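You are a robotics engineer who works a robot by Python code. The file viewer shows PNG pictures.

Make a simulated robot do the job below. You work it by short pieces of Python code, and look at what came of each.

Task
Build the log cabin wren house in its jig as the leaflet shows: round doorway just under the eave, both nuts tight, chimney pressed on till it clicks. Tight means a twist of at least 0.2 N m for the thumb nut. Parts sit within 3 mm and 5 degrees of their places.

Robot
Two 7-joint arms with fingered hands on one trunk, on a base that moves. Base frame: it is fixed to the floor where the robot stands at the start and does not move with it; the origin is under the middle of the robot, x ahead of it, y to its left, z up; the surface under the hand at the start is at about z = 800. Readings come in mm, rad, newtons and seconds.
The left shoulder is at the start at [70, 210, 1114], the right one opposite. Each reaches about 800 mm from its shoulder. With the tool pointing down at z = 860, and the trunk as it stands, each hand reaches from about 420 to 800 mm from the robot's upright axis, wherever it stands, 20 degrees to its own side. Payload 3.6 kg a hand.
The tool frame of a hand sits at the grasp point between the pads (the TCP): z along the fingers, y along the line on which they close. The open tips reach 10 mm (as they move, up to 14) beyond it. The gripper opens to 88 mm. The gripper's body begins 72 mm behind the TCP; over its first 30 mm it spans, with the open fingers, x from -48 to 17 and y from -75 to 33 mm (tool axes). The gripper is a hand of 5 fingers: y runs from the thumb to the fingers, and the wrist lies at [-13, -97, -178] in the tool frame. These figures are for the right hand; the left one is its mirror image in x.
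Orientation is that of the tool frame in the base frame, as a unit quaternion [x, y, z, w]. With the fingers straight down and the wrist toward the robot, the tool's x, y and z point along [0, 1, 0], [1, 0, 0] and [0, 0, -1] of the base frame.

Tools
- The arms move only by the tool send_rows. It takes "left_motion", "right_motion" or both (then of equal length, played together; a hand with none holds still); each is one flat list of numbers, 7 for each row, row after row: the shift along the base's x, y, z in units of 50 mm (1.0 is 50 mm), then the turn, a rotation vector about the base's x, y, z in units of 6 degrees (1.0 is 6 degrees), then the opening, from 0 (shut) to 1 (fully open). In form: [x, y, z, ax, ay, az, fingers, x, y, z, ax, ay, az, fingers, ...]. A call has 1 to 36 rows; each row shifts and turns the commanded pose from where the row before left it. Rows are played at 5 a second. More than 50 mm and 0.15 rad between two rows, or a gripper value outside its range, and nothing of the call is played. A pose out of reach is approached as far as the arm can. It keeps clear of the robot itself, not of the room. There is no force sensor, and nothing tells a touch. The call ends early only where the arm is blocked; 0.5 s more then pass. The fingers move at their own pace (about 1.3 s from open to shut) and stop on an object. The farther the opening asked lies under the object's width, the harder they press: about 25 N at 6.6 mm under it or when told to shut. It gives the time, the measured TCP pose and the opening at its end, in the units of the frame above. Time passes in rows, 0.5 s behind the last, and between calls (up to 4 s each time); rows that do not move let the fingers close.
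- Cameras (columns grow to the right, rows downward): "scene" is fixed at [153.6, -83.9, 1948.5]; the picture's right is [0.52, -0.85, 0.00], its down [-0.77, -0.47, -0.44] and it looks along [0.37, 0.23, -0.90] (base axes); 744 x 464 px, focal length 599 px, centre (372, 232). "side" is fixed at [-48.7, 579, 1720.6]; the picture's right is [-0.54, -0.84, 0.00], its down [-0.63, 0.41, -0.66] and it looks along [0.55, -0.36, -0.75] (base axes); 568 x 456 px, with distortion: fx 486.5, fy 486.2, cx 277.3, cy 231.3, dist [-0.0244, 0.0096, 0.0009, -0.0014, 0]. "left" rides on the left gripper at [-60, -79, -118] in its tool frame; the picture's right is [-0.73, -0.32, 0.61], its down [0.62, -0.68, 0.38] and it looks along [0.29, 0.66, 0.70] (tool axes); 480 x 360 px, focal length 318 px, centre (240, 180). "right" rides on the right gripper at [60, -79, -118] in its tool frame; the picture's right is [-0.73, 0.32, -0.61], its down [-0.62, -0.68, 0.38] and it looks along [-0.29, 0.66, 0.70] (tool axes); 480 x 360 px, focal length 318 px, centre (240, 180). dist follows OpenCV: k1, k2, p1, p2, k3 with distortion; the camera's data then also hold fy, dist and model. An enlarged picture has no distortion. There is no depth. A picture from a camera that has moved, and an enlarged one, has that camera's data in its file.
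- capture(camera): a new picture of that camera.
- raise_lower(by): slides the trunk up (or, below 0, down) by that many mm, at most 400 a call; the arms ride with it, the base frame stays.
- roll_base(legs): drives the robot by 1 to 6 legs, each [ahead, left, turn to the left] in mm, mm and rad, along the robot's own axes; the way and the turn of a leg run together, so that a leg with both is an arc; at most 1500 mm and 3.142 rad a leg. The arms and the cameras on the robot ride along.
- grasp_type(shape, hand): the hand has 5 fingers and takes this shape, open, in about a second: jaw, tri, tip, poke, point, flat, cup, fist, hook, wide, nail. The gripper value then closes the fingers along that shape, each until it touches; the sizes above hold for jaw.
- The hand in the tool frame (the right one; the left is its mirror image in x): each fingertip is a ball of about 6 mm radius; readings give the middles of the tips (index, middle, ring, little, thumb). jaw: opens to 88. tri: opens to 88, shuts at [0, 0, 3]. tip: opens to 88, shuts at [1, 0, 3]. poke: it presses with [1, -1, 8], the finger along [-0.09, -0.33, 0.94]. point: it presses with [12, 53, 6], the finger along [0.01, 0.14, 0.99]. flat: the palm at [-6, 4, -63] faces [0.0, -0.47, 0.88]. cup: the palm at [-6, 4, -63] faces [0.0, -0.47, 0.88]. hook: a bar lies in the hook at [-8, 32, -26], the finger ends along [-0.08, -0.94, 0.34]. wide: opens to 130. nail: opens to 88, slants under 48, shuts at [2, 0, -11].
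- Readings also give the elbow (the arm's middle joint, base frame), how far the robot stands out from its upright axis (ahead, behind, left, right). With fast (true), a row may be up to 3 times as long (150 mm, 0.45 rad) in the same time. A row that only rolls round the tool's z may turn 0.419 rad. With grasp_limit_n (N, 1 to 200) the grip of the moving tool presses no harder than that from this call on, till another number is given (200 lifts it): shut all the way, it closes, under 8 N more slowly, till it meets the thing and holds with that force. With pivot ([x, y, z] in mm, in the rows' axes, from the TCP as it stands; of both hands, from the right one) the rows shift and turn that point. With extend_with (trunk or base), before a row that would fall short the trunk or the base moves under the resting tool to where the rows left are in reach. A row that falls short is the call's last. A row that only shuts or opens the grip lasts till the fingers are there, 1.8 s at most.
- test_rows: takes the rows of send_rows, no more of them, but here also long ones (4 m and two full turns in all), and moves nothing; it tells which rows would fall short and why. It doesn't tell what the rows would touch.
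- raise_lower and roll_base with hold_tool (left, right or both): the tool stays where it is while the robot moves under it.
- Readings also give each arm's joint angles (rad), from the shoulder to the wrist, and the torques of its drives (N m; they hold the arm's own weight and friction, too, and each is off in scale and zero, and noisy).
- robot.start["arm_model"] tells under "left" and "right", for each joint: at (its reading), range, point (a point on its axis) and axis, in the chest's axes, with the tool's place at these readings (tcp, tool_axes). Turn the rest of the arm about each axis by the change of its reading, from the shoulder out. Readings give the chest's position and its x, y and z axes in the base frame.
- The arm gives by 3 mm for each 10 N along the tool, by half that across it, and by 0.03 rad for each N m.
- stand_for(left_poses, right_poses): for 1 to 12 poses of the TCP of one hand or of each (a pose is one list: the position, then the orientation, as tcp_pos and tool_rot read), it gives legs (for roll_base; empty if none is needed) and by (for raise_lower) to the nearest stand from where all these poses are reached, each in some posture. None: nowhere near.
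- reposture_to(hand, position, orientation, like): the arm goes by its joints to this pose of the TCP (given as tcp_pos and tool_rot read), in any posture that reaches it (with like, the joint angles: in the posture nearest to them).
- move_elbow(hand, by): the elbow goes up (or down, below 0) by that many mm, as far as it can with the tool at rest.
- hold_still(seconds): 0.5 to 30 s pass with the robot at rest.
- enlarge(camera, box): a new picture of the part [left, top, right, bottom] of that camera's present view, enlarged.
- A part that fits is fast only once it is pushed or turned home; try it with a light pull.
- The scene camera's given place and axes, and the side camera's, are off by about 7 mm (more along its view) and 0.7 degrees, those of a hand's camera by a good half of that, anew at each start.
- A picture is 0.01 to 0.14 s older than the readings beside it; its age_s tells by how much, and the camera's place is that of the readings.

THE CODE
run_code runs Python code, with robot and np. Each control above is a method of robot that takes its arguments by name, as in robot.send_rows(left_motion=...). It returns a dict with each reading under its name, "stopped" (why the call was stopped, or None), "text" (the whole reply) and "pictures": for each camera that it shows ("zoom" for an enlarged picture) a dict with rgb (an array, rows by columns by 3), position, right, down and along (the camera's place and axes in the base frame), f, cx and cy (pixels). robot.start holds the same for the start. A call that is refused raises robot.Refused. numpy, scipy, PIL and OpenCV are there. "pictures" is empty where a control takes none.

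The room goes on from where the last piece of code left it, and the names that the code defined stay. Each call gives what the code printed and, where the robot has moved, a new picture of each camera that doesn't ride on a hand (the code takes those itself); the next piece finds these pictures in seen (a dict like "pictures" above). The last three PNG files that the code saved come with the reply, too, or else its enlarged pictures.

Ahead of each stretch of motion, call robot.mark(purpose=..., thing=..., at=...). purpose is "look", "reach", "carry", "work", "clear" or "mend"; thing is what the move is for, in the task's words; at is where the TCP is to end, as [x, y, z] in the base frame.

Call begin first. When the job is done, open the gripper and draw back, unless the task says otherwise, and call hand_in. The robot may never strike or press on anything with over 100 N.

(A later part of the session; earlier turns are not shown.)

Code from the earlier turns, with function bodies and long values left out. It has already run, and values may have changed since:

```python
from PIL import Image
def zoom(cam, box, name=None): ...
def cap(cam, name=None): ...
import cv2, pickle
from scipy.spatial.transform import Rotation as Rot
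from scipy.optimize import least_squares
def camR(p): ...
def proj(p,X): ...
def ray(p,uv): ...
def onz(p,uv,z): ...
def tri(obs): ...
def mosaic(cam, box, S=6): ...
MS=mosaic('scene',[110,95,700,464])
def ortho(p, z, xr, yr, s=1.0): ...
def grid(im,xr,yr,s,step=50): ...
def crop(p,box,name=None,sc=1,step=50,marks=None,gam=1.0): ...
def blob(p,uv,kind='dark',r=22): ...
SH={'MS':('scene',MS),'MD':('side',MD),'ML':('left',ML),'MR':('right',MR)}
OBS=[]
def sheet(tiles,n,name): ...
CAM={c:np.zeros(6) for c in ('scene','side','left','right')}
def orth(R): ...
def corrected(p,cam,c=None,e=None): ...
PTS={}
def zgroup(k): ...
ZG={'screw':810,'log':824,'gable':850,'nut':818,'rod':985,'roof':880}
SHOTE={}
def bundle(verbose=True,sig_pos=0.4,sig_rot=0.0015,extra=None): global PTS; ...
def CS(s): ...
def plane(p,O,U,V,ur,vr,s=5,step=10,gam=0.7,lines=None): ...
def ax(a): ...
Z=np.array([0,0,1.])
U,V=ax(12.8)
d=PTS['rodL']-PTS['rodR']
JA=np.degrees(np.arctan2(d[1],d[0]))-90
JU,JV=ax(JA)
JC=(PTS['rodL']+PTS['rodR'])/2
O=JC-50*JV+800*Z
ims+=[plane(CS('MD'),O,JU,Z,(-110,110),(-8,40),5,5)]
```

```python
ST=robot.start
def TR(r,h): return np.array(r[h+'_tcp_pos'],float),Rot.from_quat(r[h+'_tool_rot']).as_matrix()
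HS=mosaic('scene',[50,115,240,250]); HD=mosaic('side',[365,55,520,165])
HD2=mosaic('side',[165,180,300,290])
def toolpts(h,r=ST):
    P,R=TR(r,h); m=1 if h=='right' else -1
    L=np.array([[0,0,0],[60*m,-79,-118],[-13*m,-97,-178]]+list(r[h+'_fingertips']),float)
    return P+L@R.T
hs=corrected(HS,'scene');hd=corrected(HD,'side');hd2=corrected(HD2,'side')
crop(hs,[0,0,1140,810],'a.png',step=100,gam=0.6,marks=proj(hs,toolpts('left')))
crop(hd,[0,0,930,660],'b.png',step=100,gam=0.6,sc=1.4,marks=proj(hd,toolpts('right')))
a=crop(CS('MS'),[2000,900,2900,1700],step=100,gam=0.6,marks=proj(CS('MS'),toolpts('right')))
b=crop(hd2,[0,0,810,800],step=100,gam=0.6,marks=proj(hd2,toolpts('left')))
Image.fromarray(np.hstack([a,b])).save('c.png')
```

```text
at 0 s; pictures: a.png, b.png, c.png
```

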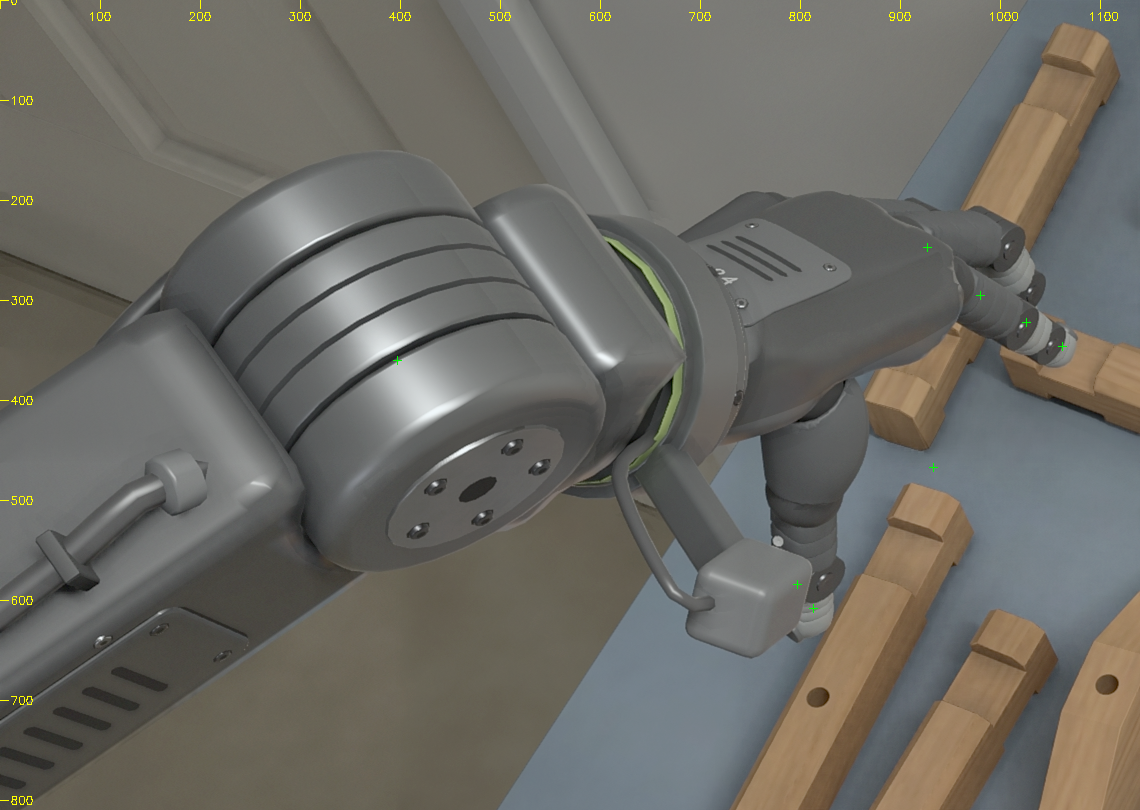

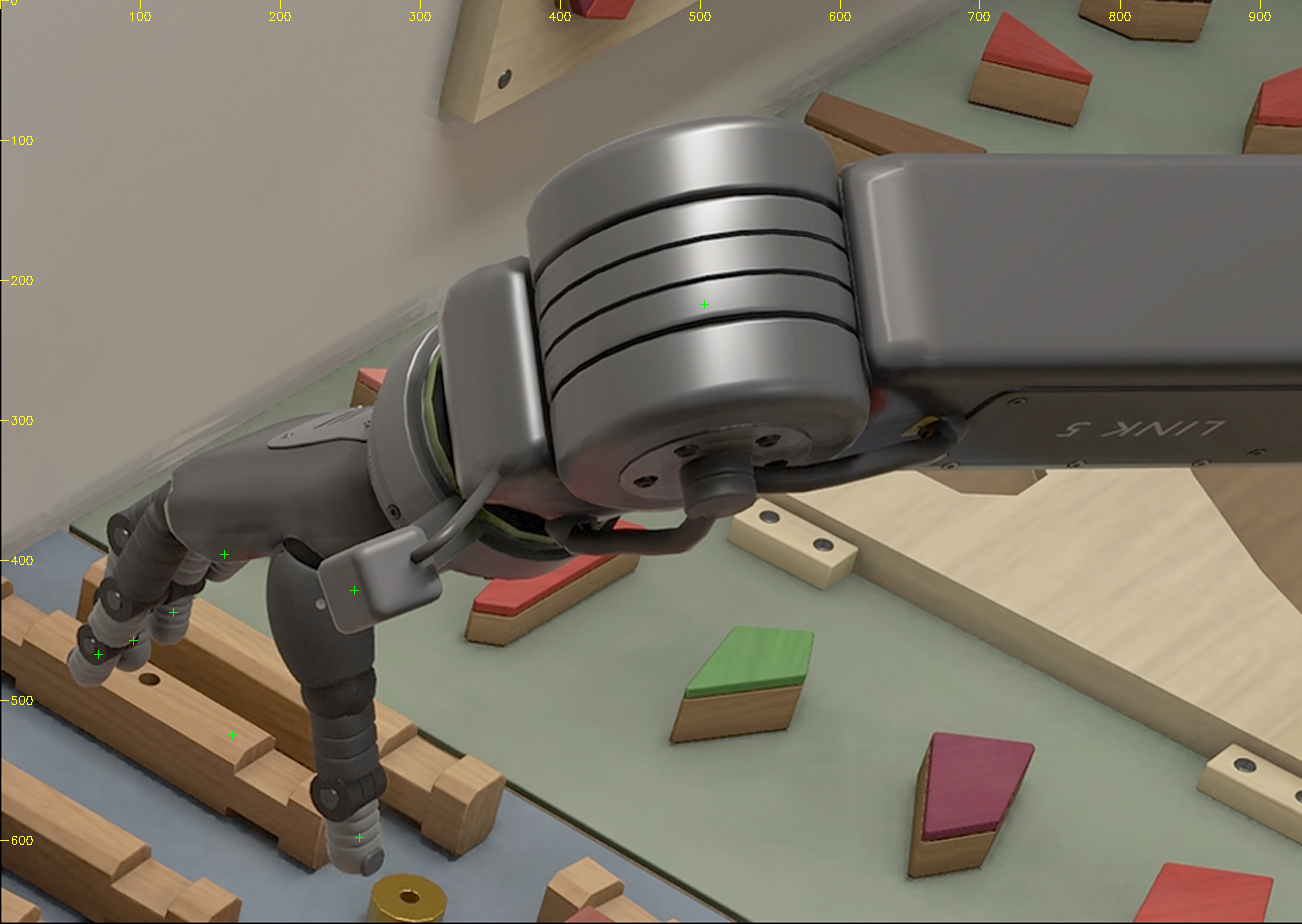

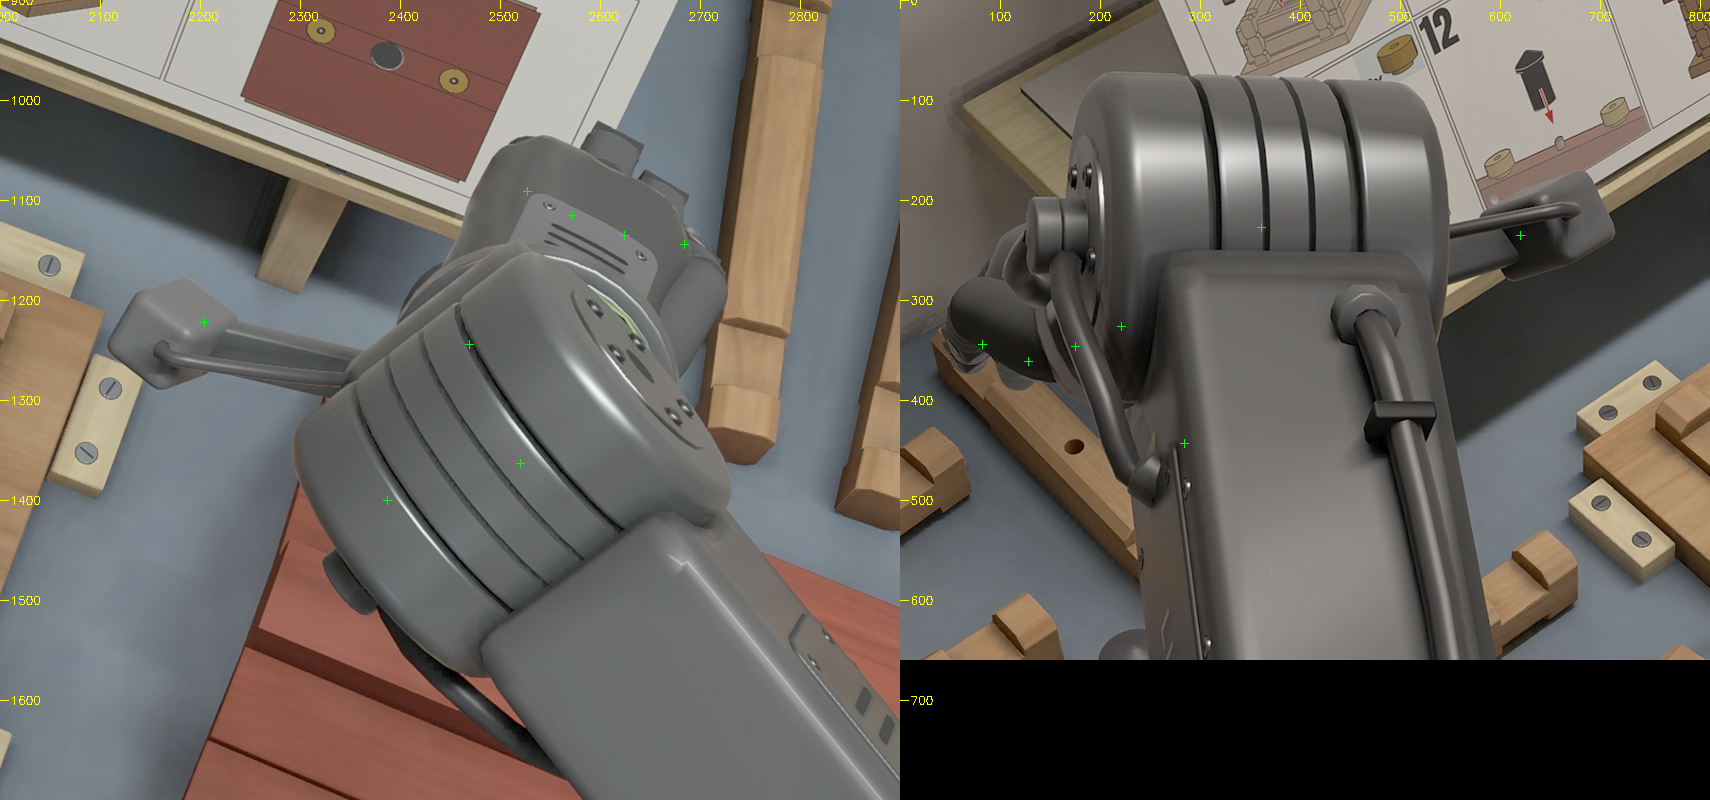

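```python
def J(X): X=np.asarray(X,float); d=X-JC; return np.stack([d@JU,d@JV,X[...,2]],-1)
def W(u,v,z): return JC+u*JU+v*JV+z*Z
ms,md,ml,mr=CS('MS'),CS('MD'),CS('ML'),CS('MR')
crop(ms,[1150,0,2050,900],'a.png',step=100,gam=0.7)
crop(md,[700,0,1950,900],'b.png',step=100,gam=0.7)
im=plane(ms,JC+798*Z,-JV,JU,(-620,480),(-180,340),1.5,50); Image.fromarray(im).save('c.png')
for nm,ob in {'shelfL top':[(ms,(1254,672)),(ml,(847,155))],'shelfL bot':[(ms,(1255,685)),(ml,(848,170))],'sheetL':[(ms,(1313,675)),(ml,(871,83))],'legL':[(ms,(1440,860)),(ml,(1067,168))],
  'shelfR':[(md,(1911,342)),(mr,(775,291))],'sheetR':[(md,(1913,329)),(mr,(814,268))],'legR':[(ms,(2256,1175)),(md,(1759,594)),(mr,(374,259))]}.items():
    X,e=tri(ob);print(nm,J(X).round(1),np.round(e,1))
s0=corrected(ST['pictures']['scene'],'scene');d0=corrected(ST['pictures']['side'],'side')
for nm,ob in {'topL':[(s0,(358,60)),(d0,(179,108))],'topR':[(s0,(605,142)),(d0,(331,42))]}.items():
    X,e=tri(ob);print(nm,J(X).round(1),np.round(e,1))
```

```text
shelfL top [131.1 218.9 906.9] [1.3 1.3]
shelfL bot [132.2 219.9 897.7] [0.2 0.2]
sheetL [136.6 199.8 912.7] [0.4 0.4]
legL [136.9 158.9 801.9] [1.1 1.1]
shelfR [ 127.9 -215.6  908. ] [2. 2.]
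sheetR [ 135.  -221.9  909.7] [0.6 0.6]
legR [ 136.7 -142.8  799.9] [1.1 0.8 0.2]
topL [ 286.8  196.2 1174. ] [0.2 0.2]
topR [ 284.3 -222.  1171.3] [1.4 1.4]
at 0 s; pictures: a.png, b.png, c.png
```

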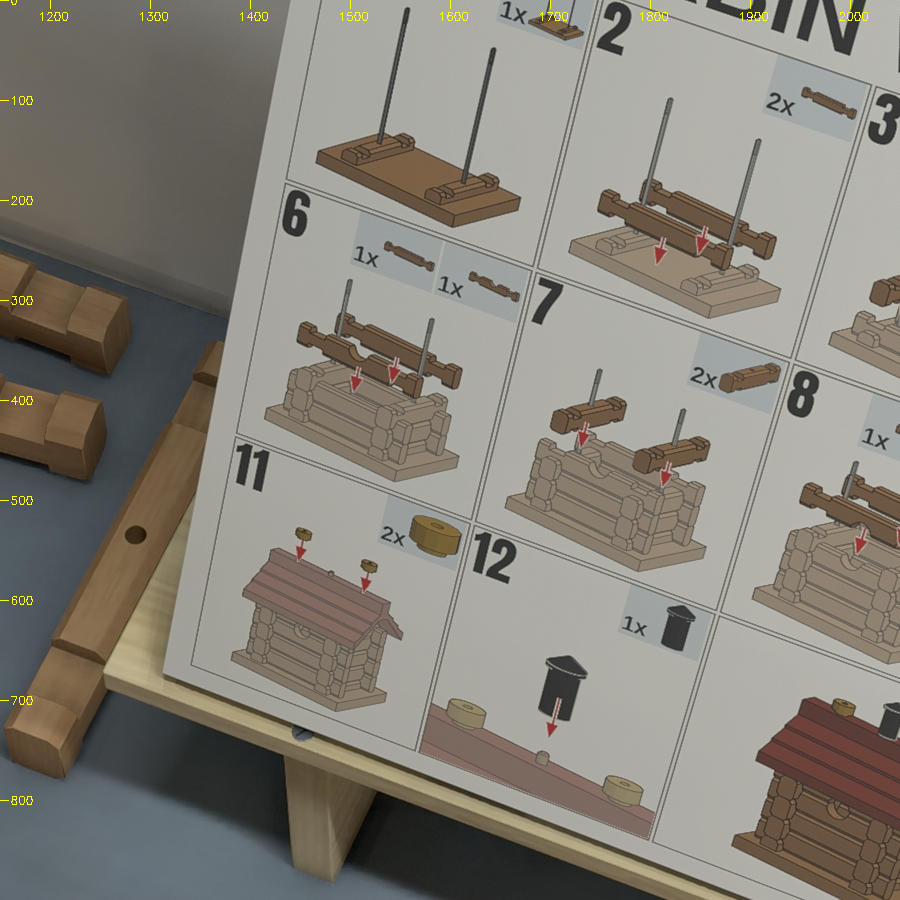

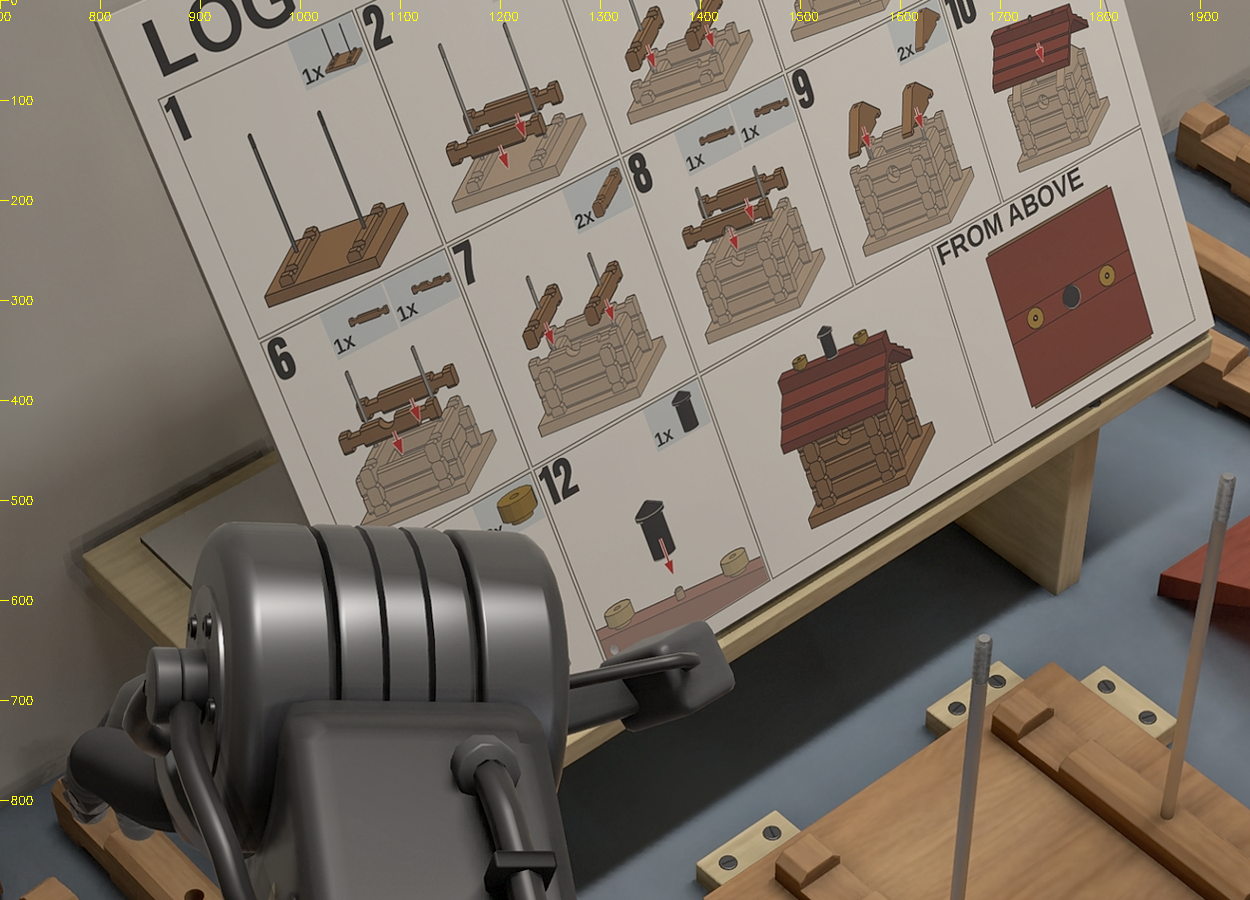

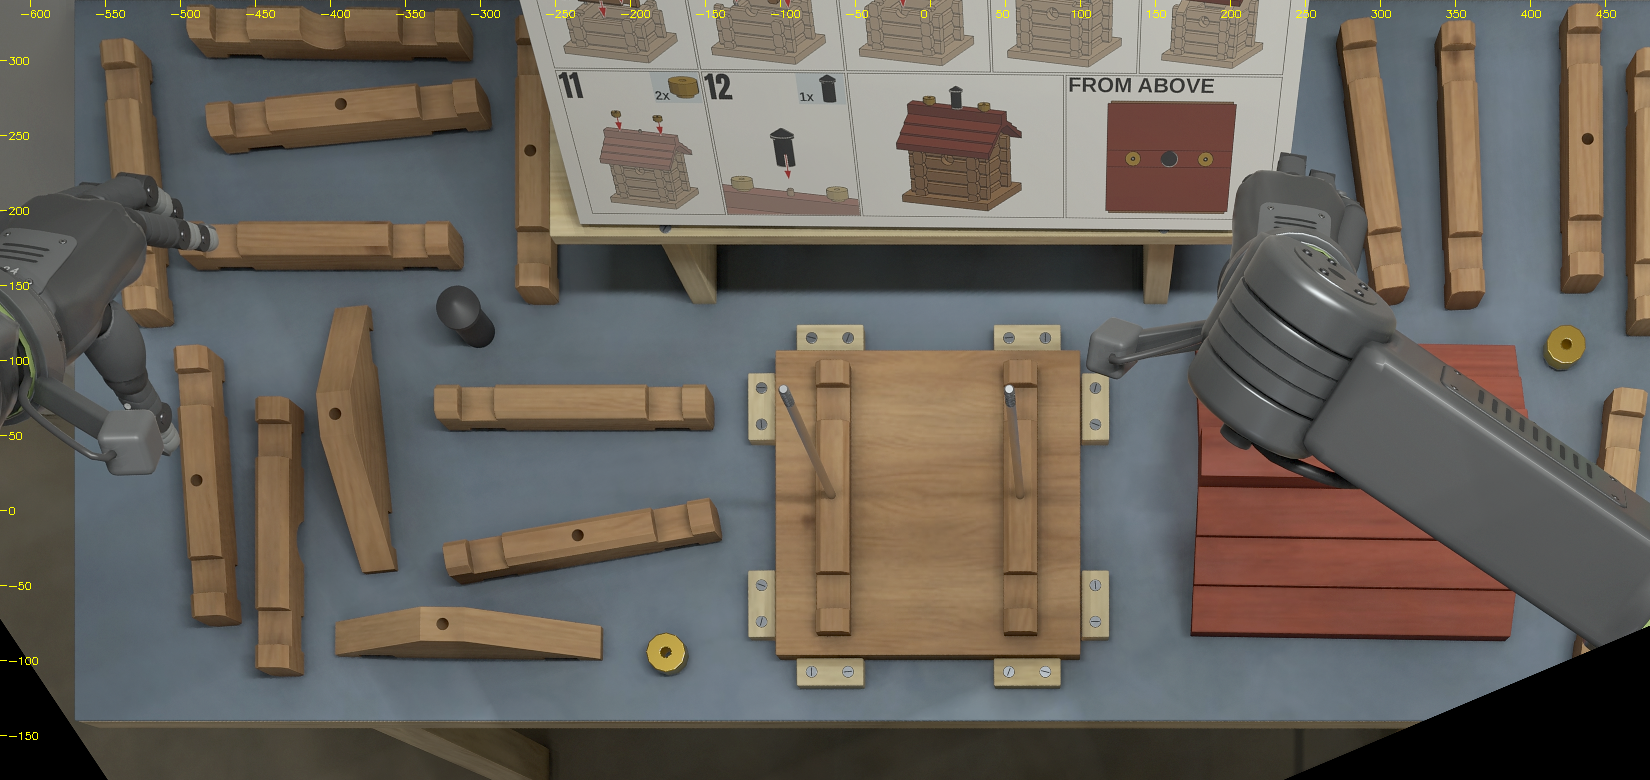

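```python
from scipy.spatial import ConvexHull
def log_model(H=29.,Wd=22.,c=3.8,L=88.,n0=49.,n1=73.,half=False,hole=False,door=0):
    h=H/2;w=Wd/2;q=H/4
    octv=[(w,h-c),(w-c,h),(-w+c,h),(-w,h-c),(-w,-h+c),(-w+c,-h),(w-c,-h),(w,-h+c)]
    if half: octv=[(w,h-c),(w-c,h),(-w+c,h),(-w,h-c),(-w,0),(w,0)]
    E=[];P=[]
    for a,b in((-L,-n1),(-n0,n0),(n1,L)):
        P.append(np.array([(x,y,z) for x in(a,b) for y,z in octv]))
        for y,z in octv:
            if door and a==-n0 and z*door>0:
                E+=[((a,y,z),(-16,y,z)),((16,y,z),(b,y,z))]
            else: E.append(((a,y,z),(b,y,z)))
    for s in(1,-1):
        for i in range(len(octv)): E.append(((s*L,)+octv[i],(s*L,)+octv[(i+1)%len(octv)]))
        P.append(np.array([(s*x,y,z) for x in(n0,n1) for y in(w,-w) for z in(q,0 if half else -q)]))
        for t in((1,) if half else(1,-1)):
            for x in(n0,n1):
                ch=[(w,q),(w,h-c),(w-c,h),(-w+c,h),(-w,h-c),(-w,q),(w,q)]
                for i in range(6): E.append(((s*x,ch[i][0],t*ch[i][1]),(s*x,ch[i+1][0],t*ch[i+1][1])))
            for y in(w,-w): E.append(((s*n0,y,t*q),(s*n1,y,t*q)))
    if hole:
        for i in range(12):
            a,b=i*np.pi/6,(i+1)*np.pi/6
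            E.append(((4*np.cos(a),4*np.sin(a),h),(4*np.cos(b),4*np.sin(b),h)))
    return dict(E=np.array(E,float),H=[ConvexHull(p).equations for p in P])
def samples(M,ds=2.0):
    X=[];T=[]
    for a,b in M['E']:
        l=np.linalg.norm(b-a);n=max(1,int(l/ds))
        for t in (np.arange(n)+.5)/n: X.append(a+t*(b-a));T.append((b-a)/l)
    return np.array(X),np.array(T)
def hidden(X,C,hulls,eps=0.25):
    D=C-X;hid=np.zeros(len(X),bool)
    for eq in hulls:
        n=eq[:,:3];d=eq[:,3]+eps
        num=-(X@n.T+d);den=D@n.T
        with np.errstate(divide='ignore',invalid='ignore'): t=num/den
        t0=np.max(np.where(den<0,t,0),1).clip(0);t1=np.min(np.where(den>0,t,1),1).clip(None,1)
        par=np.any((np.abs(den)<1e-12)&(num<0),1)
        hid|=(t0<t1)&~par
    return hid
def prep(p):
    if 'lg' not in p: p['lg']=cv2.GaussianBlur(np.sqrt(p['rgb'].astype(np.float32)+4),(0,0),0.9)
    return p
def woodmask(p):
    if 'wm' not in p:
        a=cv2.GaussianBlur(p['rgb'],(0,0),1.5).astype(np.float32)
        p['wm']=((a[...,0]-a[...,2])/(a[...,0]+6)>0.27).astype(np.uint8)
    return p['wm']
def find_edges(p,X,T,rad,thr=0.035,mask=True):
    prep(p);uv=proj(p,X);t=proj(p,X+0.5*T)-uv;ln=np.linalg.norm(t,axis=1);t/=ln[:,None]+1e-9
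    n=np.stack([-t[:,1],t[:,0]],1)
    sc=p['f']/np.median((X-p['position'])@p['along'])
    R=max(2.5,rad*sc);s=np.arange(-R-1,R+1.01,0.5)
    acc=0
    for k in(-1.5,0,1.5):
        g=uv[:,None,:]+s[None,:,None]*n[:,None,:]+k*t[:,None,:]-0.5
        acc=acc+cv2.remap(p['lg'],g[...,0].astype(np.float32),g[...,1].astype(np.float32),cv2.INTER_LINEAR)/3
    G=np.linalg.norm(acc[:,2:]-acc[:,:-2],axis=2);s=s[1:-1]
    pk=np.zeros_like(G);m=(G[:,1:-1]>=G[:,:-2])&(G[:,1:-1]>G[:,2:]);pk[:,1:-1]=np.where(m,G[:,1:-1],0)
    score=np.sqrt(pk)*np.exp(-0.5*(s/(0.7*R))**2)
    i=score.argmax(1).clip(1,len(s)-2);j=np.arange(len(X))
    a,b,c=G[j,i-1],G[j,i],G[j,i+1];off=s[i]+0.25*(a-c)/np.where(np.abs(a-2*b+c)>1e-9,a-2*b+c,1)
    Hh,Ww=p['rgb'].shape[:2]
    ok=(pk[j,i]>thr)&(uv[:,0]>R+3)&(uv[:,0]<Ww-R-3)&(uv[:,1]>R+3)&(uv[:,1]<Hh-R-3)&(ln>0.15*0.5*sc)
    q=uv+off[:,None]*n
    if mask:
        wm=woodmask(p);okm=np.zeros(len(X),bool)
        for k in(-3,3):
            g=(q+k*n).astype(int);okm|=wm[g[:,1].clip(0,Hh-1),g[:,0].clip(0,Ww-1)]>0
        ok&=okm
    return q,n,ok,np.minimum(pk[j,i]/0.25,1)**0.5,sc
def fit_model(M,pos,R,views,dof=(1,1,1,1,1,1),rads=(4,3,2,1.3,0.9,0.7),occ=(),prior=None,mask=True,ds=1.5):
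    X0,T0=samples(M,ds);pos=np.array(pos,float);R=np.array(R,float);dof=np.array(dof,bool);p0,R0=pos.copy(),R.copy()
    for rad in rads:
        data=[]
        for p in views:
            vis=~hidden(X0,R.T@(p['position']-pos),M['H'])
            if len(occ): vis&=~hidden(pos+X0@R.T,p['position'],occ)
            if vis.sum()<3: continue
            X,T=X0[vis],T0[vis]
            q,n,ok,w,sc=find_edges(p,pos+X@R.T,T@R.T,rad,mask=mask)
            if ok.sum(): data.append((p,X[ok],q[ok],n[ok],w[ok],sc))
        def app(x):
            f=np.zeros(6);f[dof]=x;return pos+f[:3],Rot.from_rotvec(f[3:]/100).as_matrix()@R
        def res(x):
            a,B=app(x);r=[w*((proj(p,a+X@B.T)-q)*n).sum(1)/sc for p,X,q,n,w,sc in data]
            if prior is not None: r.append(np.concatenate([(a-p0)/prior[0],Rot.from_matrix(B@R0.T).as_rotvec()/prior[1]])*0.3)
            return np.concatenate(r)
        s=least_squares(res,np.zeros(dof.sum()),loss='cauchy',f_scale=max(0.15,rad*0.25))
        pos,R=app(s.x)
    return pos,R,dict(n=[len(d[1]) for d in data],med=round(float(np.median(np.abs(s.fun))),3))
def overlay(p,items,pad=30,size=None,gam=0.7,occ=()):
    uv=[]
    for M,pos,R in items:
        X0,_=samples(M,1.5);vis=~hidden(X0,R.T@(p['position']-pos),M['H'])
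        if len(occ): vis&=~hidden(pos+X0@R.T,p['position'],occ)
        uv.append(proj(p,pos+X0[vis]@R.T))
    uv=np.vstack(uv);Hh,Ww=p['rgb'].shape[:2]
    lo=np.maximum(uv.min(0)-pad,0).astype(int);hi=np.minimum(uv.max(0)+pad,[Ww,Hh]).astype(int)
    if (hi-lo).min()<5: return np.zeros((size[1],size[0],3) if size else (10,10,3),np.uint8)
    sc=min(size[0]/(hi-lo)[0],size[1]/(hi-lo)[1]) if size else 1.5
    im=crop(p,[*lo,*hi],sc=sc,step=0,gam=gam)
    for a in ((uv-lo)*sc).astype(int):
        if 0<=a[0]<im.shape[1] and 0<=a[1]<im.shape[0]: im[a[1],a[0]]=(0,255,255)
    if size:
        o=np.zeros((size[1],size[0],3),np.uint8);o[:min(im.shape[0],size[1]),:min(im.shape[1],size[0])]=im[:size[1],:size[0]];im=o
    return im
def Rz(a): return Rot.from_euler('z',a,degrees=True).as_matrix()
def yawof(R): return np.degrees(np.arctan2(R[1,0],R[0,0]))
for H in(28,28.5,29,29.5,30):
  for c in (3.5,4):
    M=log_model(H=H,c=c,hole=True)
    pos,R,info=fit_model(M,PTS['hC']-[0,0,H/2],Rz(-76.4),[ms,md,ml],dof=(1,1,1,0,0,1),rads=(2,1.3,0.9,0.7))
    print(H,c,pos,yawof(R),info)
```

```text
28 3.5 [682.943 478.886 812.64 ] -76.33321905088832 {'n': [741, 742, 739], 'med': 0.188}
28 4 [683.164 478.932 812.962] -76.29503904049375 {'n': [723, 707, 693], 'med': 0.131}
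28.5 3.5 [682.954 478.892 812.413] -76.32279040971913 {'n': [740, 742, 740], 'med': 0.167}
28.5 4 [683.149 478.931 812.677] -76.29953759978558 {'n': [729, 731, 729], 'med': 0.158}
29 3.5 [683.029 478.903 812.149] -76.31351259878598 {'n': [738, 743, 731], 'med': 0.125}
29 4 [683.143 478.933 812.433] -76.30367710682368 {'n': [732, 734, 727], 'med': 0.128}
29.5 3.5 [683.093 478.928 811.949] -76.29568134301428 {'n': [737, 744, 733], 'med': 0.169}
29.5 4 [683.145 478.935 812.193] -76.30010991492769 {'n': [731, 733, 727], 'med': 0.141}
30 3.5 [683.074 478.926 811.689] -76.31109150593629 {'n': [731, 744, 737], 'med': 0.183}
30 4 [683.176 478.943 811.94 ] -76.30064543557503 {'n': [729, 732, 727], 'med': 0.088}
at 0 s; pictures: none, as the robot has not moved
```

```python
def log_model(H=30.,Wd=22.,c=4.,L=88.,n0=49.2,n1=72.8,half=False,hole=False,door=0,q=7.25):
    h=H/2;w=Wd/2
    octv=[(w,h-c),(w-c,h),(-w+c,h),(-w,h-c),(-w,-h+c),(-w+c,-h),(w-c,-h),(w,-h+c)]
    if half: octv=[(w,h-c),(w-c,h),(-w+c,h),(-w,h-c),(-w,0),(w,0)]
    E=[];P=[]
    for a,b in((-L,-n1),(-n0,n0),(n1,L)):
        P.append(np.array([(x,y,z) for x in(a,b) for y,z in octv]))
        for y,z in octv:
            if door and a==-n0 and z*door>0:
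                E+=[((a,y,z),(-16,y,z)),((16,y,z),(b,y,z))]
            else: E.append(((a,y,z),(b,y,z)))
    for s in(1,-1):
        for i in range(len(octv)): E.append(((s*L,)+octv[i],(s*L,)+octv[(i+1)%len(octv)]))
        P.append(np.array([(s*x,y,z) for x in(n0-1,n1+1) for y in(w,-w) for z in(q,0 if half else -q)]))
        for t in((1,) if half else(1,-1)):
            for x in(n0,n1):
                ch=[(w,q),(w,h-c),(w-c,h),(-w+c,h),(-w,h-c),(-w,q),(w,q)]
                for i in range(6): E.append(((s*x,ch[i][0],t*ch[i][1]),(s*x,ch[i+1][0],t*ch[i+1][1])))
            for y in(w,-w): E.append(((s*n0,y,t*q),(s*n1,y,t*q)))
    if hole:
        for i in range(12):
            a,b=i*np.pi/6,(i+1)*np.pi/6
            E.append(((4*np.cos(a),4*np.sin(a),h),(4*np.cos(b),4*np.sin(b),h)))
    return dict(E=np.array(E,float),H=[ConvexHull(p).equations for p in P],V=P)
def gable_model(top=37.5,ft=13.,end=-7.5,L=88.,w=11.,n0=49.2,n1=72.8,q=7.25):
    # origin: 15 above the bottom, as for a log
    zf=lambda x: top if abs(x)<=ft else top+(end-top)*(abs(x)-ft)/(L-ft)
    prof=[(-L,-15),(-L,end),(-ft,top),(ft,top),(L,end),(L,-15),(n1,-15),(n1,-q),(n0,-q),(n0,-15),(-n0,-15),(-n0,-q),(-n1,-q),(-n1,-15)]
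    E=[]
    for i,(x,z) in enumerate(prof):
        x2,z2=prof[(i+1)%len(prof)]
        for y in(w,-w): E.append(((x,y,z),(x2,y,z2)))
        E.append(((x,w,z),(x,-w,z)))
    for i in range(12):
        a,b=i*np.pi/6,(i+1)*np.pi/6
        E.append(((4*np.cos(a),4*np.sin(a),top),(4*np.cos(b),4*np.sin(b),top)))
    pr=lambda L_:np.array([(x,y,z) for x,z in L_ for y in(w,-w)])
    P=[pr([(-n0,-15),(n0,-15),(n0,zf(n0)),(ft,top),(-ft,top),(-n0,zf(n0))])]
    for s in(1,-1):
        P+=[pr([(s*(n0-1),-q),(s*(n1+1),-q),(s*(n1+1),zf(n1+1)),(s*(n0-1),zf(n0-1))]),pr([(s*n1,-15),(s*L,-15),(s*L,end),(s*n1,zf(n1))])]
    return dict(E=np.array(E,float),H=[ConvexHull(p).equations for p in P],V=P)
MOD={'plain':log_model(),'hole':log_model(hole=True),'dlow':log_model(door=1),'dup':log_model(door=-1),'half':log_model(half=True),'gable':gable_model()}
def gz(v,u,z=827): # from the top view drawn for z=798
    return onz(ms,proj(ms,W(u,v,798))[0],z)
init={'A':('plain',gz(534,226),JA+5),'B':('dlow',gz(405,322),JA-90),'C':('hole',PTS['hC'],-76.3),'D':('plain',gz(410,183),JA-90),'E':('hole',PTS['hE'],JA),'F':('hole',PTS['hF'],12.5),
'G':('dup',gz(438,-14),JA),'H':('plain',gz(240,73),JA-90),'I':('hole',PTS['hI'],JA-80),'J':('plain',gz(-298,237),JA+7),'K':('plain',gz(-355,236),JA+1),'L':('hole',PTS['hL'],JA),'M':('plain',gz(-480,217),JA),'N':('hole',PTS['hN'],JA-3),
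'G1':('gable',PTS['hG1'],JA+6.5),'G2':('gable',PTS['hG2'],JA-91)}
PART={};tiles=[]
for k,(m,p0,a) in init.items():
    p0=np.array([p0[0],p0[1],812.]);M=MOD[m];best=None
    views=[ms,md] if k not in('H','G2') else [ms]
    for da in(-3,0,3):
      for dv in((0,) if m in('hole','gable') else(-4,0,4)):
        pos,R,info=fit_model(M,p0+dv*ax(a)[1],Rz(a+da),views,dof=(1,1,0,0,0,1),rads=(5,4,3,2,1.3,0.9,0.7),ds=3)
        sc=sum(info['n'])/(info['med']+0.2)
        if best is None or sc>best[0]: best=(sc,pos,R,info)
    _,pos,R,info=best
    PART[k]=dict(m=m,pos=pos,R=R)
    print(k,m,pos.round(1),J(pos).round(1),round(yawof(R)-JA,1),info)
    t=overlay(ms if k!='N' else md,[(M,pos,R)],size=(400,330));cv2.putText(t,k,(2,14),0,0.6,(255,255,0),2);tiles.append(t)
sheet(tiles,4,'a.png')
```

```text
A plain [617.5 611.2 812. ] [209.5 520.7 812. ] 5.0 {'n': [241, 336], 'med': 0.174}
B dlow [735.4 499.1 812. ] [309.8 392.6 812. ] -90.9 {'n': [296, 298], 'med': 0.086}
C hole [683.1 479.  812. ] [255.2 380.4 812. ] -84.7 {'n': [350, 353], 'med': 0.078}
D plain [596.  484.9 812. ] [169.8 398.9 812. ] -90.0 {'n': [308, 333], 'med': 0.142}
E hole [671.  352.8 812. ] [224.8 257.3 812. ] -0.1 {'n': [275, 205], 'med': 0.113}
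F hole [427.3 536.2 812. ] [ 10.4 474.2 812. ] 4.0 {'n': [347, 347], 'med': 0.123}
G dup [401.2 484.4 812. ] [-23.  426.9 812. ] -0.0 {'n': [327, 247], 'med': 0.105}
H plain [514.8 303.9 812. ] [ 63.2 231.7 812. ] -89.9 {'n': [339], 'med': 0.141}
I hole [428.2 285.9 812. ] [-25.1 226.5 812. ] -80.3 {'n': [334, 195], 'med': 0.079}
J plain [ 749.6 -191.4  812. ] [ 223.3 -292.5  812. ] 7.6 {'n': [313, 218], 'med': 0.155}
K plain [ 756.  -248.5  812. ] [ 221.4 -349.9  812. ] 2.2 {'n': [335, 254], 'med': 0.138}
L hole [ 778.5 -326.   812. ] [ 232.3 -429.9  812. ] 0.4 {'n': [347, 323], 'med': 0.103}
M plain [ 756.8 -373.5  812. ] [ 203.8 -473.8  812. ] -0.0 {'n': [337, 245], 'med': 0.132}
N hole [ 534.3 -380.7  812. ] [ -17.3 -448.5  812. ] -7.1 {'n': [122, 335], 'med': 0.1}
G1 gable [476.5 442.5 812. ] [ 45.4 374.4 812. ] 5.9 {'n': [241, 198], 'med': 0.139}
G2 gable [354.3 355.2 812. ] [-88.2 305.8 812. ] -90.9 {'n': [242], 'med': 0.116}
at 0 s; pictures: a.png
```

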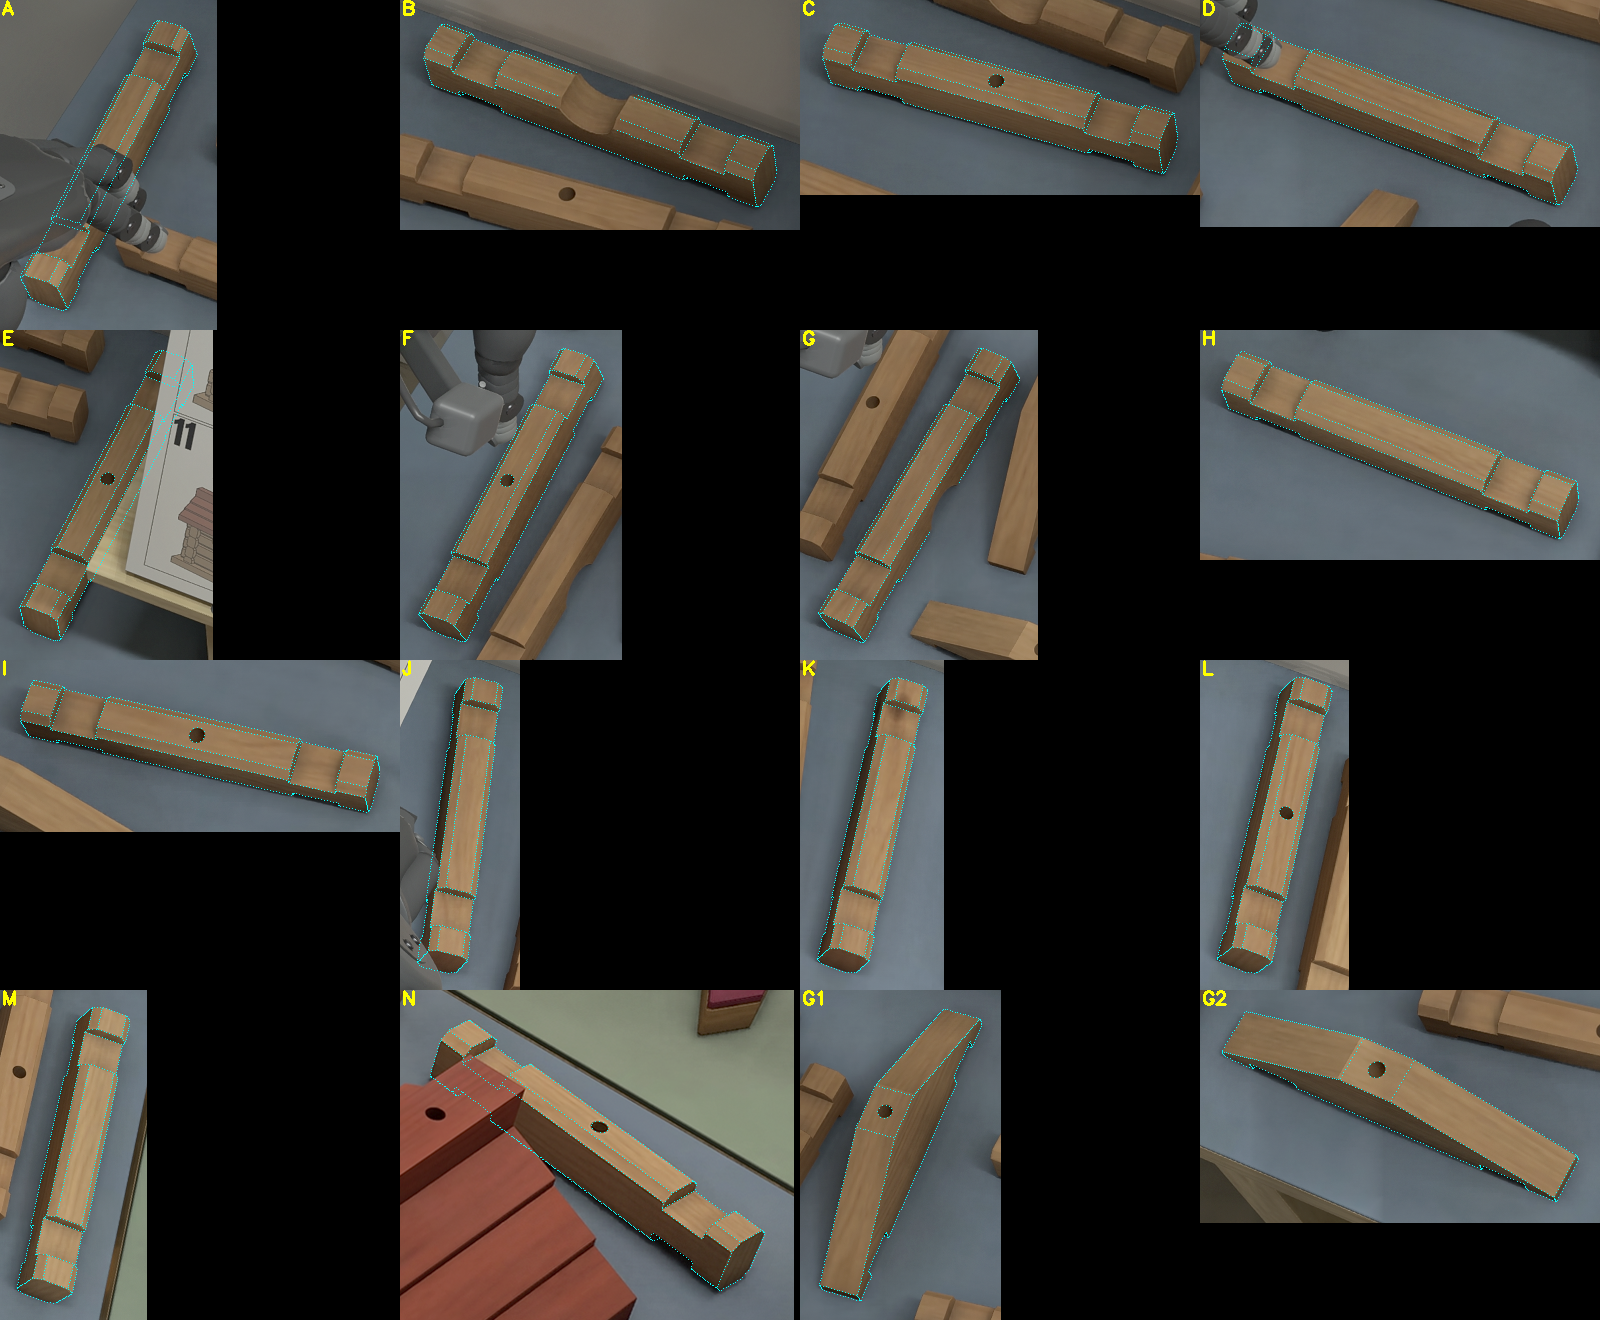

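```python
for nm,p,uv in (('back1',ms,(760,100)),('back2',ms,(1375,315)),('back3',ms,(2730,802)),('back4',ms,(3455,1057)),('back5',md,(100,1155)),('back6',md,(650,790))):
    print(nm,J(onz(p,uv,797)).round(1))
p=zoom('side',[0,290,180,456]); a=crop(p,[0,0,568,453],gam=0.55)
p2=zoom('scene',[40,0,260,200]); b=crop(p2,[0,0,744,453],gam=0.55)
Image.fromarray(np.hstack([a,b])).save('a.png')
pz1=corrected(p,'side');pz2=corrected(p2,'scene')
RO=(PTS['hR1']+PTS['hR2'])/2; d=PTS['hR1']-PTS['hR2']; RA=np.degrees(np.arctan2(d[1],d[0]))-90; print('roof',RO,J(RO),RA-JA)
RU,RV=ax(RA); O=RO.copy();O[2]=800
ims=[plane(md,O+105*RV,RU,Z,(-120,120),(-10,100),5,10),plane(md,RO,-RV,RU,(-120,120),(-40,40),5,10),plane(mr,RO,-RV,RU,(-120,120),(-40,40),5,10)]
Image.fromarray(np.vstack(ims)).save('b.png')
```

```text
back1 [340.7 542.  797. ]
back2 [342.  276.4 797. ]
back3 [ 339.4 -254.4  797. ]
back4 [ 340.3 -509.7  797. ]
back5 [341.4 545.2 797. ]
back6 [363.6 290.6 797. ]
roof [ 537.115 -210.386  879.177] [  10.315 -280.362  879.177] -0.9545548365714609
at 0 s; pictures: a.png, b.png
```

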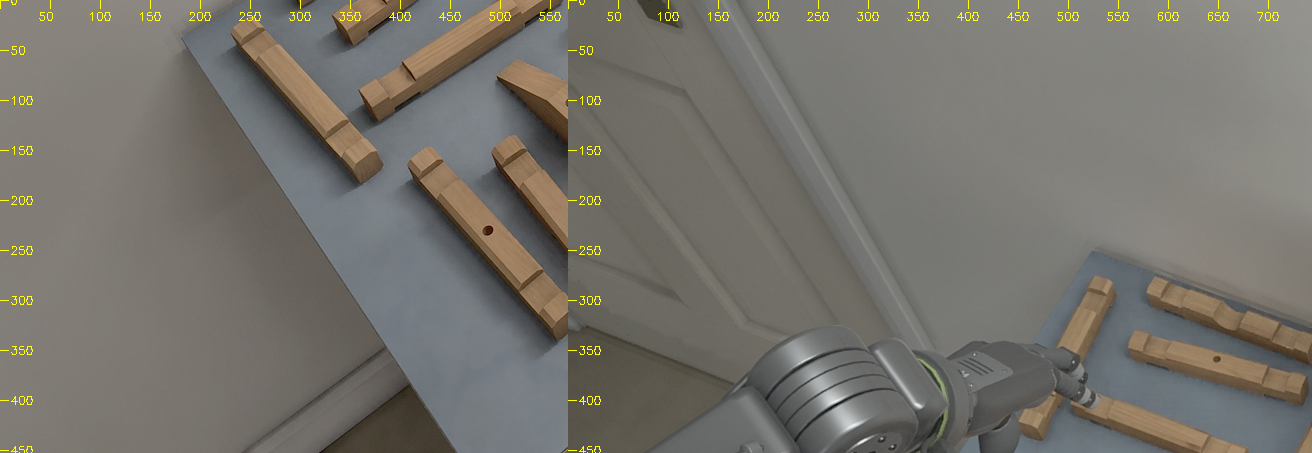

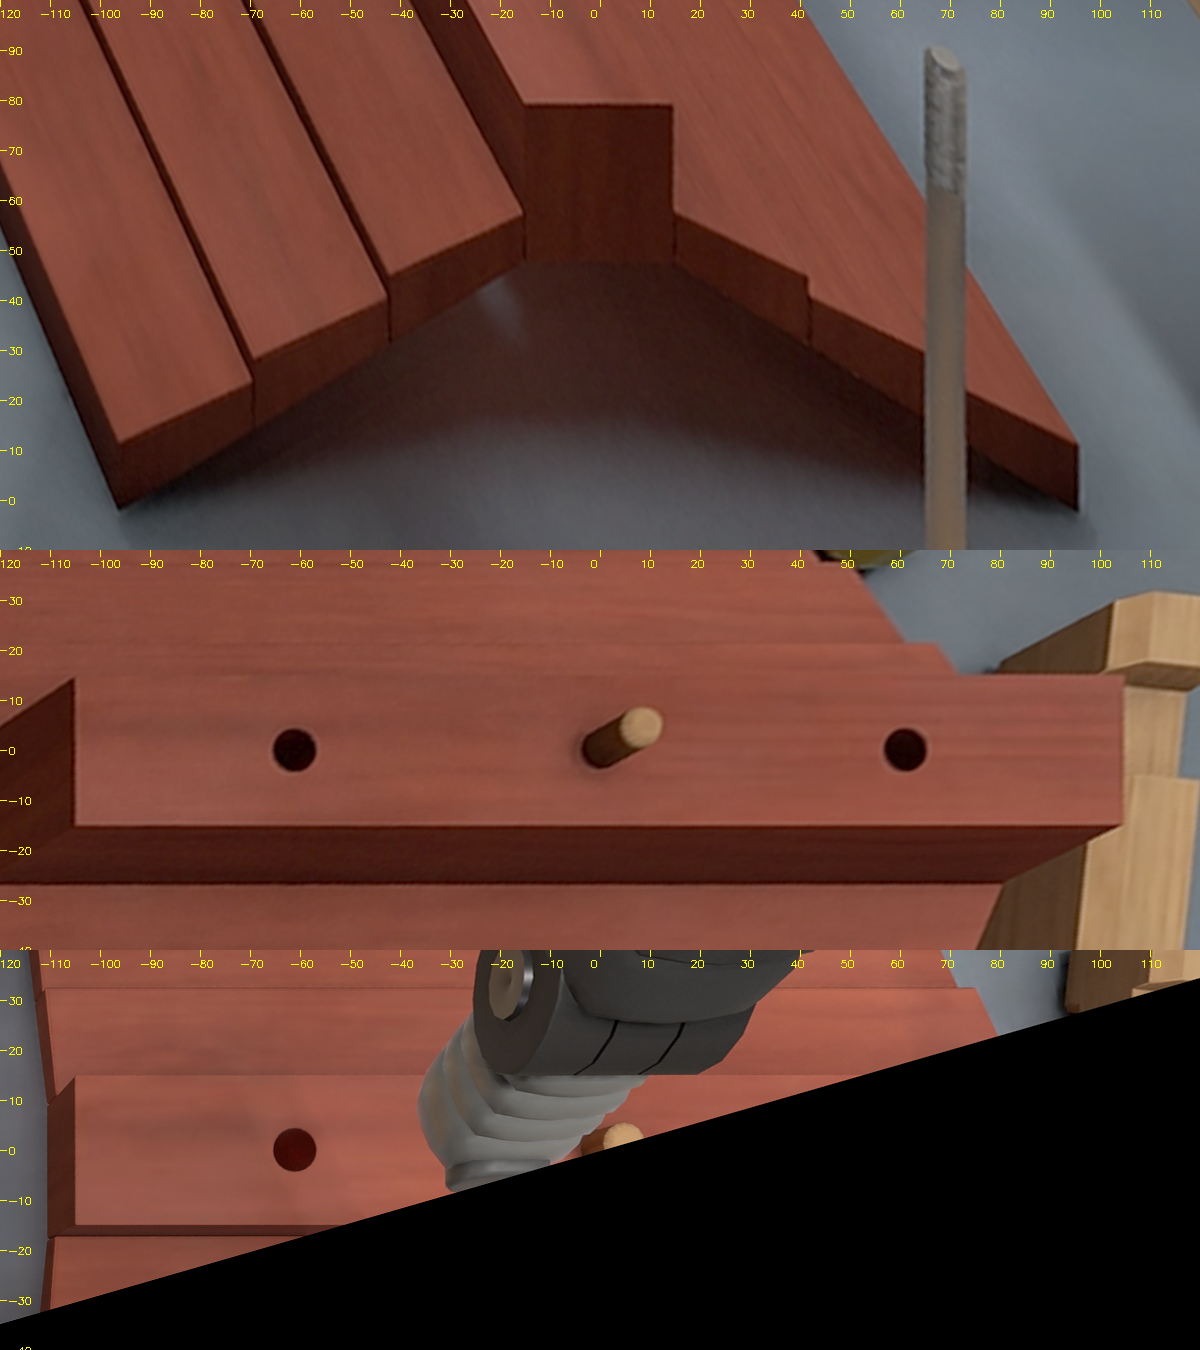

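```python
for uv in((320,452),(410,385)): print('skirt floor',J(onz(pz1,uv,0)).round(0))
for uv in((245,452),(385,348)): print('skirt top',[J(onz(pz1,uv,z)).round(0) for z in(80,100,120)])
print('door floor',J(onz(pz2,(2,325),0)).round(0),J(onz(pz2,(165,385),0)).round(0))
X,e=tri([(ms,(1043,718)),(ml,(750,461))]);print('chimney tip',X,J(X),e)
CH=X.copy()
def facing(p,X):
    d=X-p['position'];d[2]=0;d/=np.linalg.norm(d);return np.cross(d,Z)
ims=[]
for p,X in((ms,CH),(ml,CH),(md,PTS['hn1']),(md,PTS['hn2']),(ms,PTS['hn1']),(ms,PTS['hn2'])):
    ims.append(plane(p,X,-JV,JU,(-35,35),(-45,25),7,5))
sheet(ims,3,'a.png')
```

```text
skirt floor [329. 685.   0.]
skirt floor [328. 559.   0.]
skirt top [array([351., 748.,  80.]), array([341., 746., 100.]), array([332., 744., 120.])]
skirt top [array([352., 561.,  80.]), array([342., 561., 100.]), array([332., 562., 120.])]
door floor [ 340. 1772.   -0.] [ 347. 1447.    0.]
chimney tip [561.059 381.148 835.568] [120.16  301.377 835.568] [0.23802873960522478, 0.23802873960533025]
at 0 s; pictures: a.png
```

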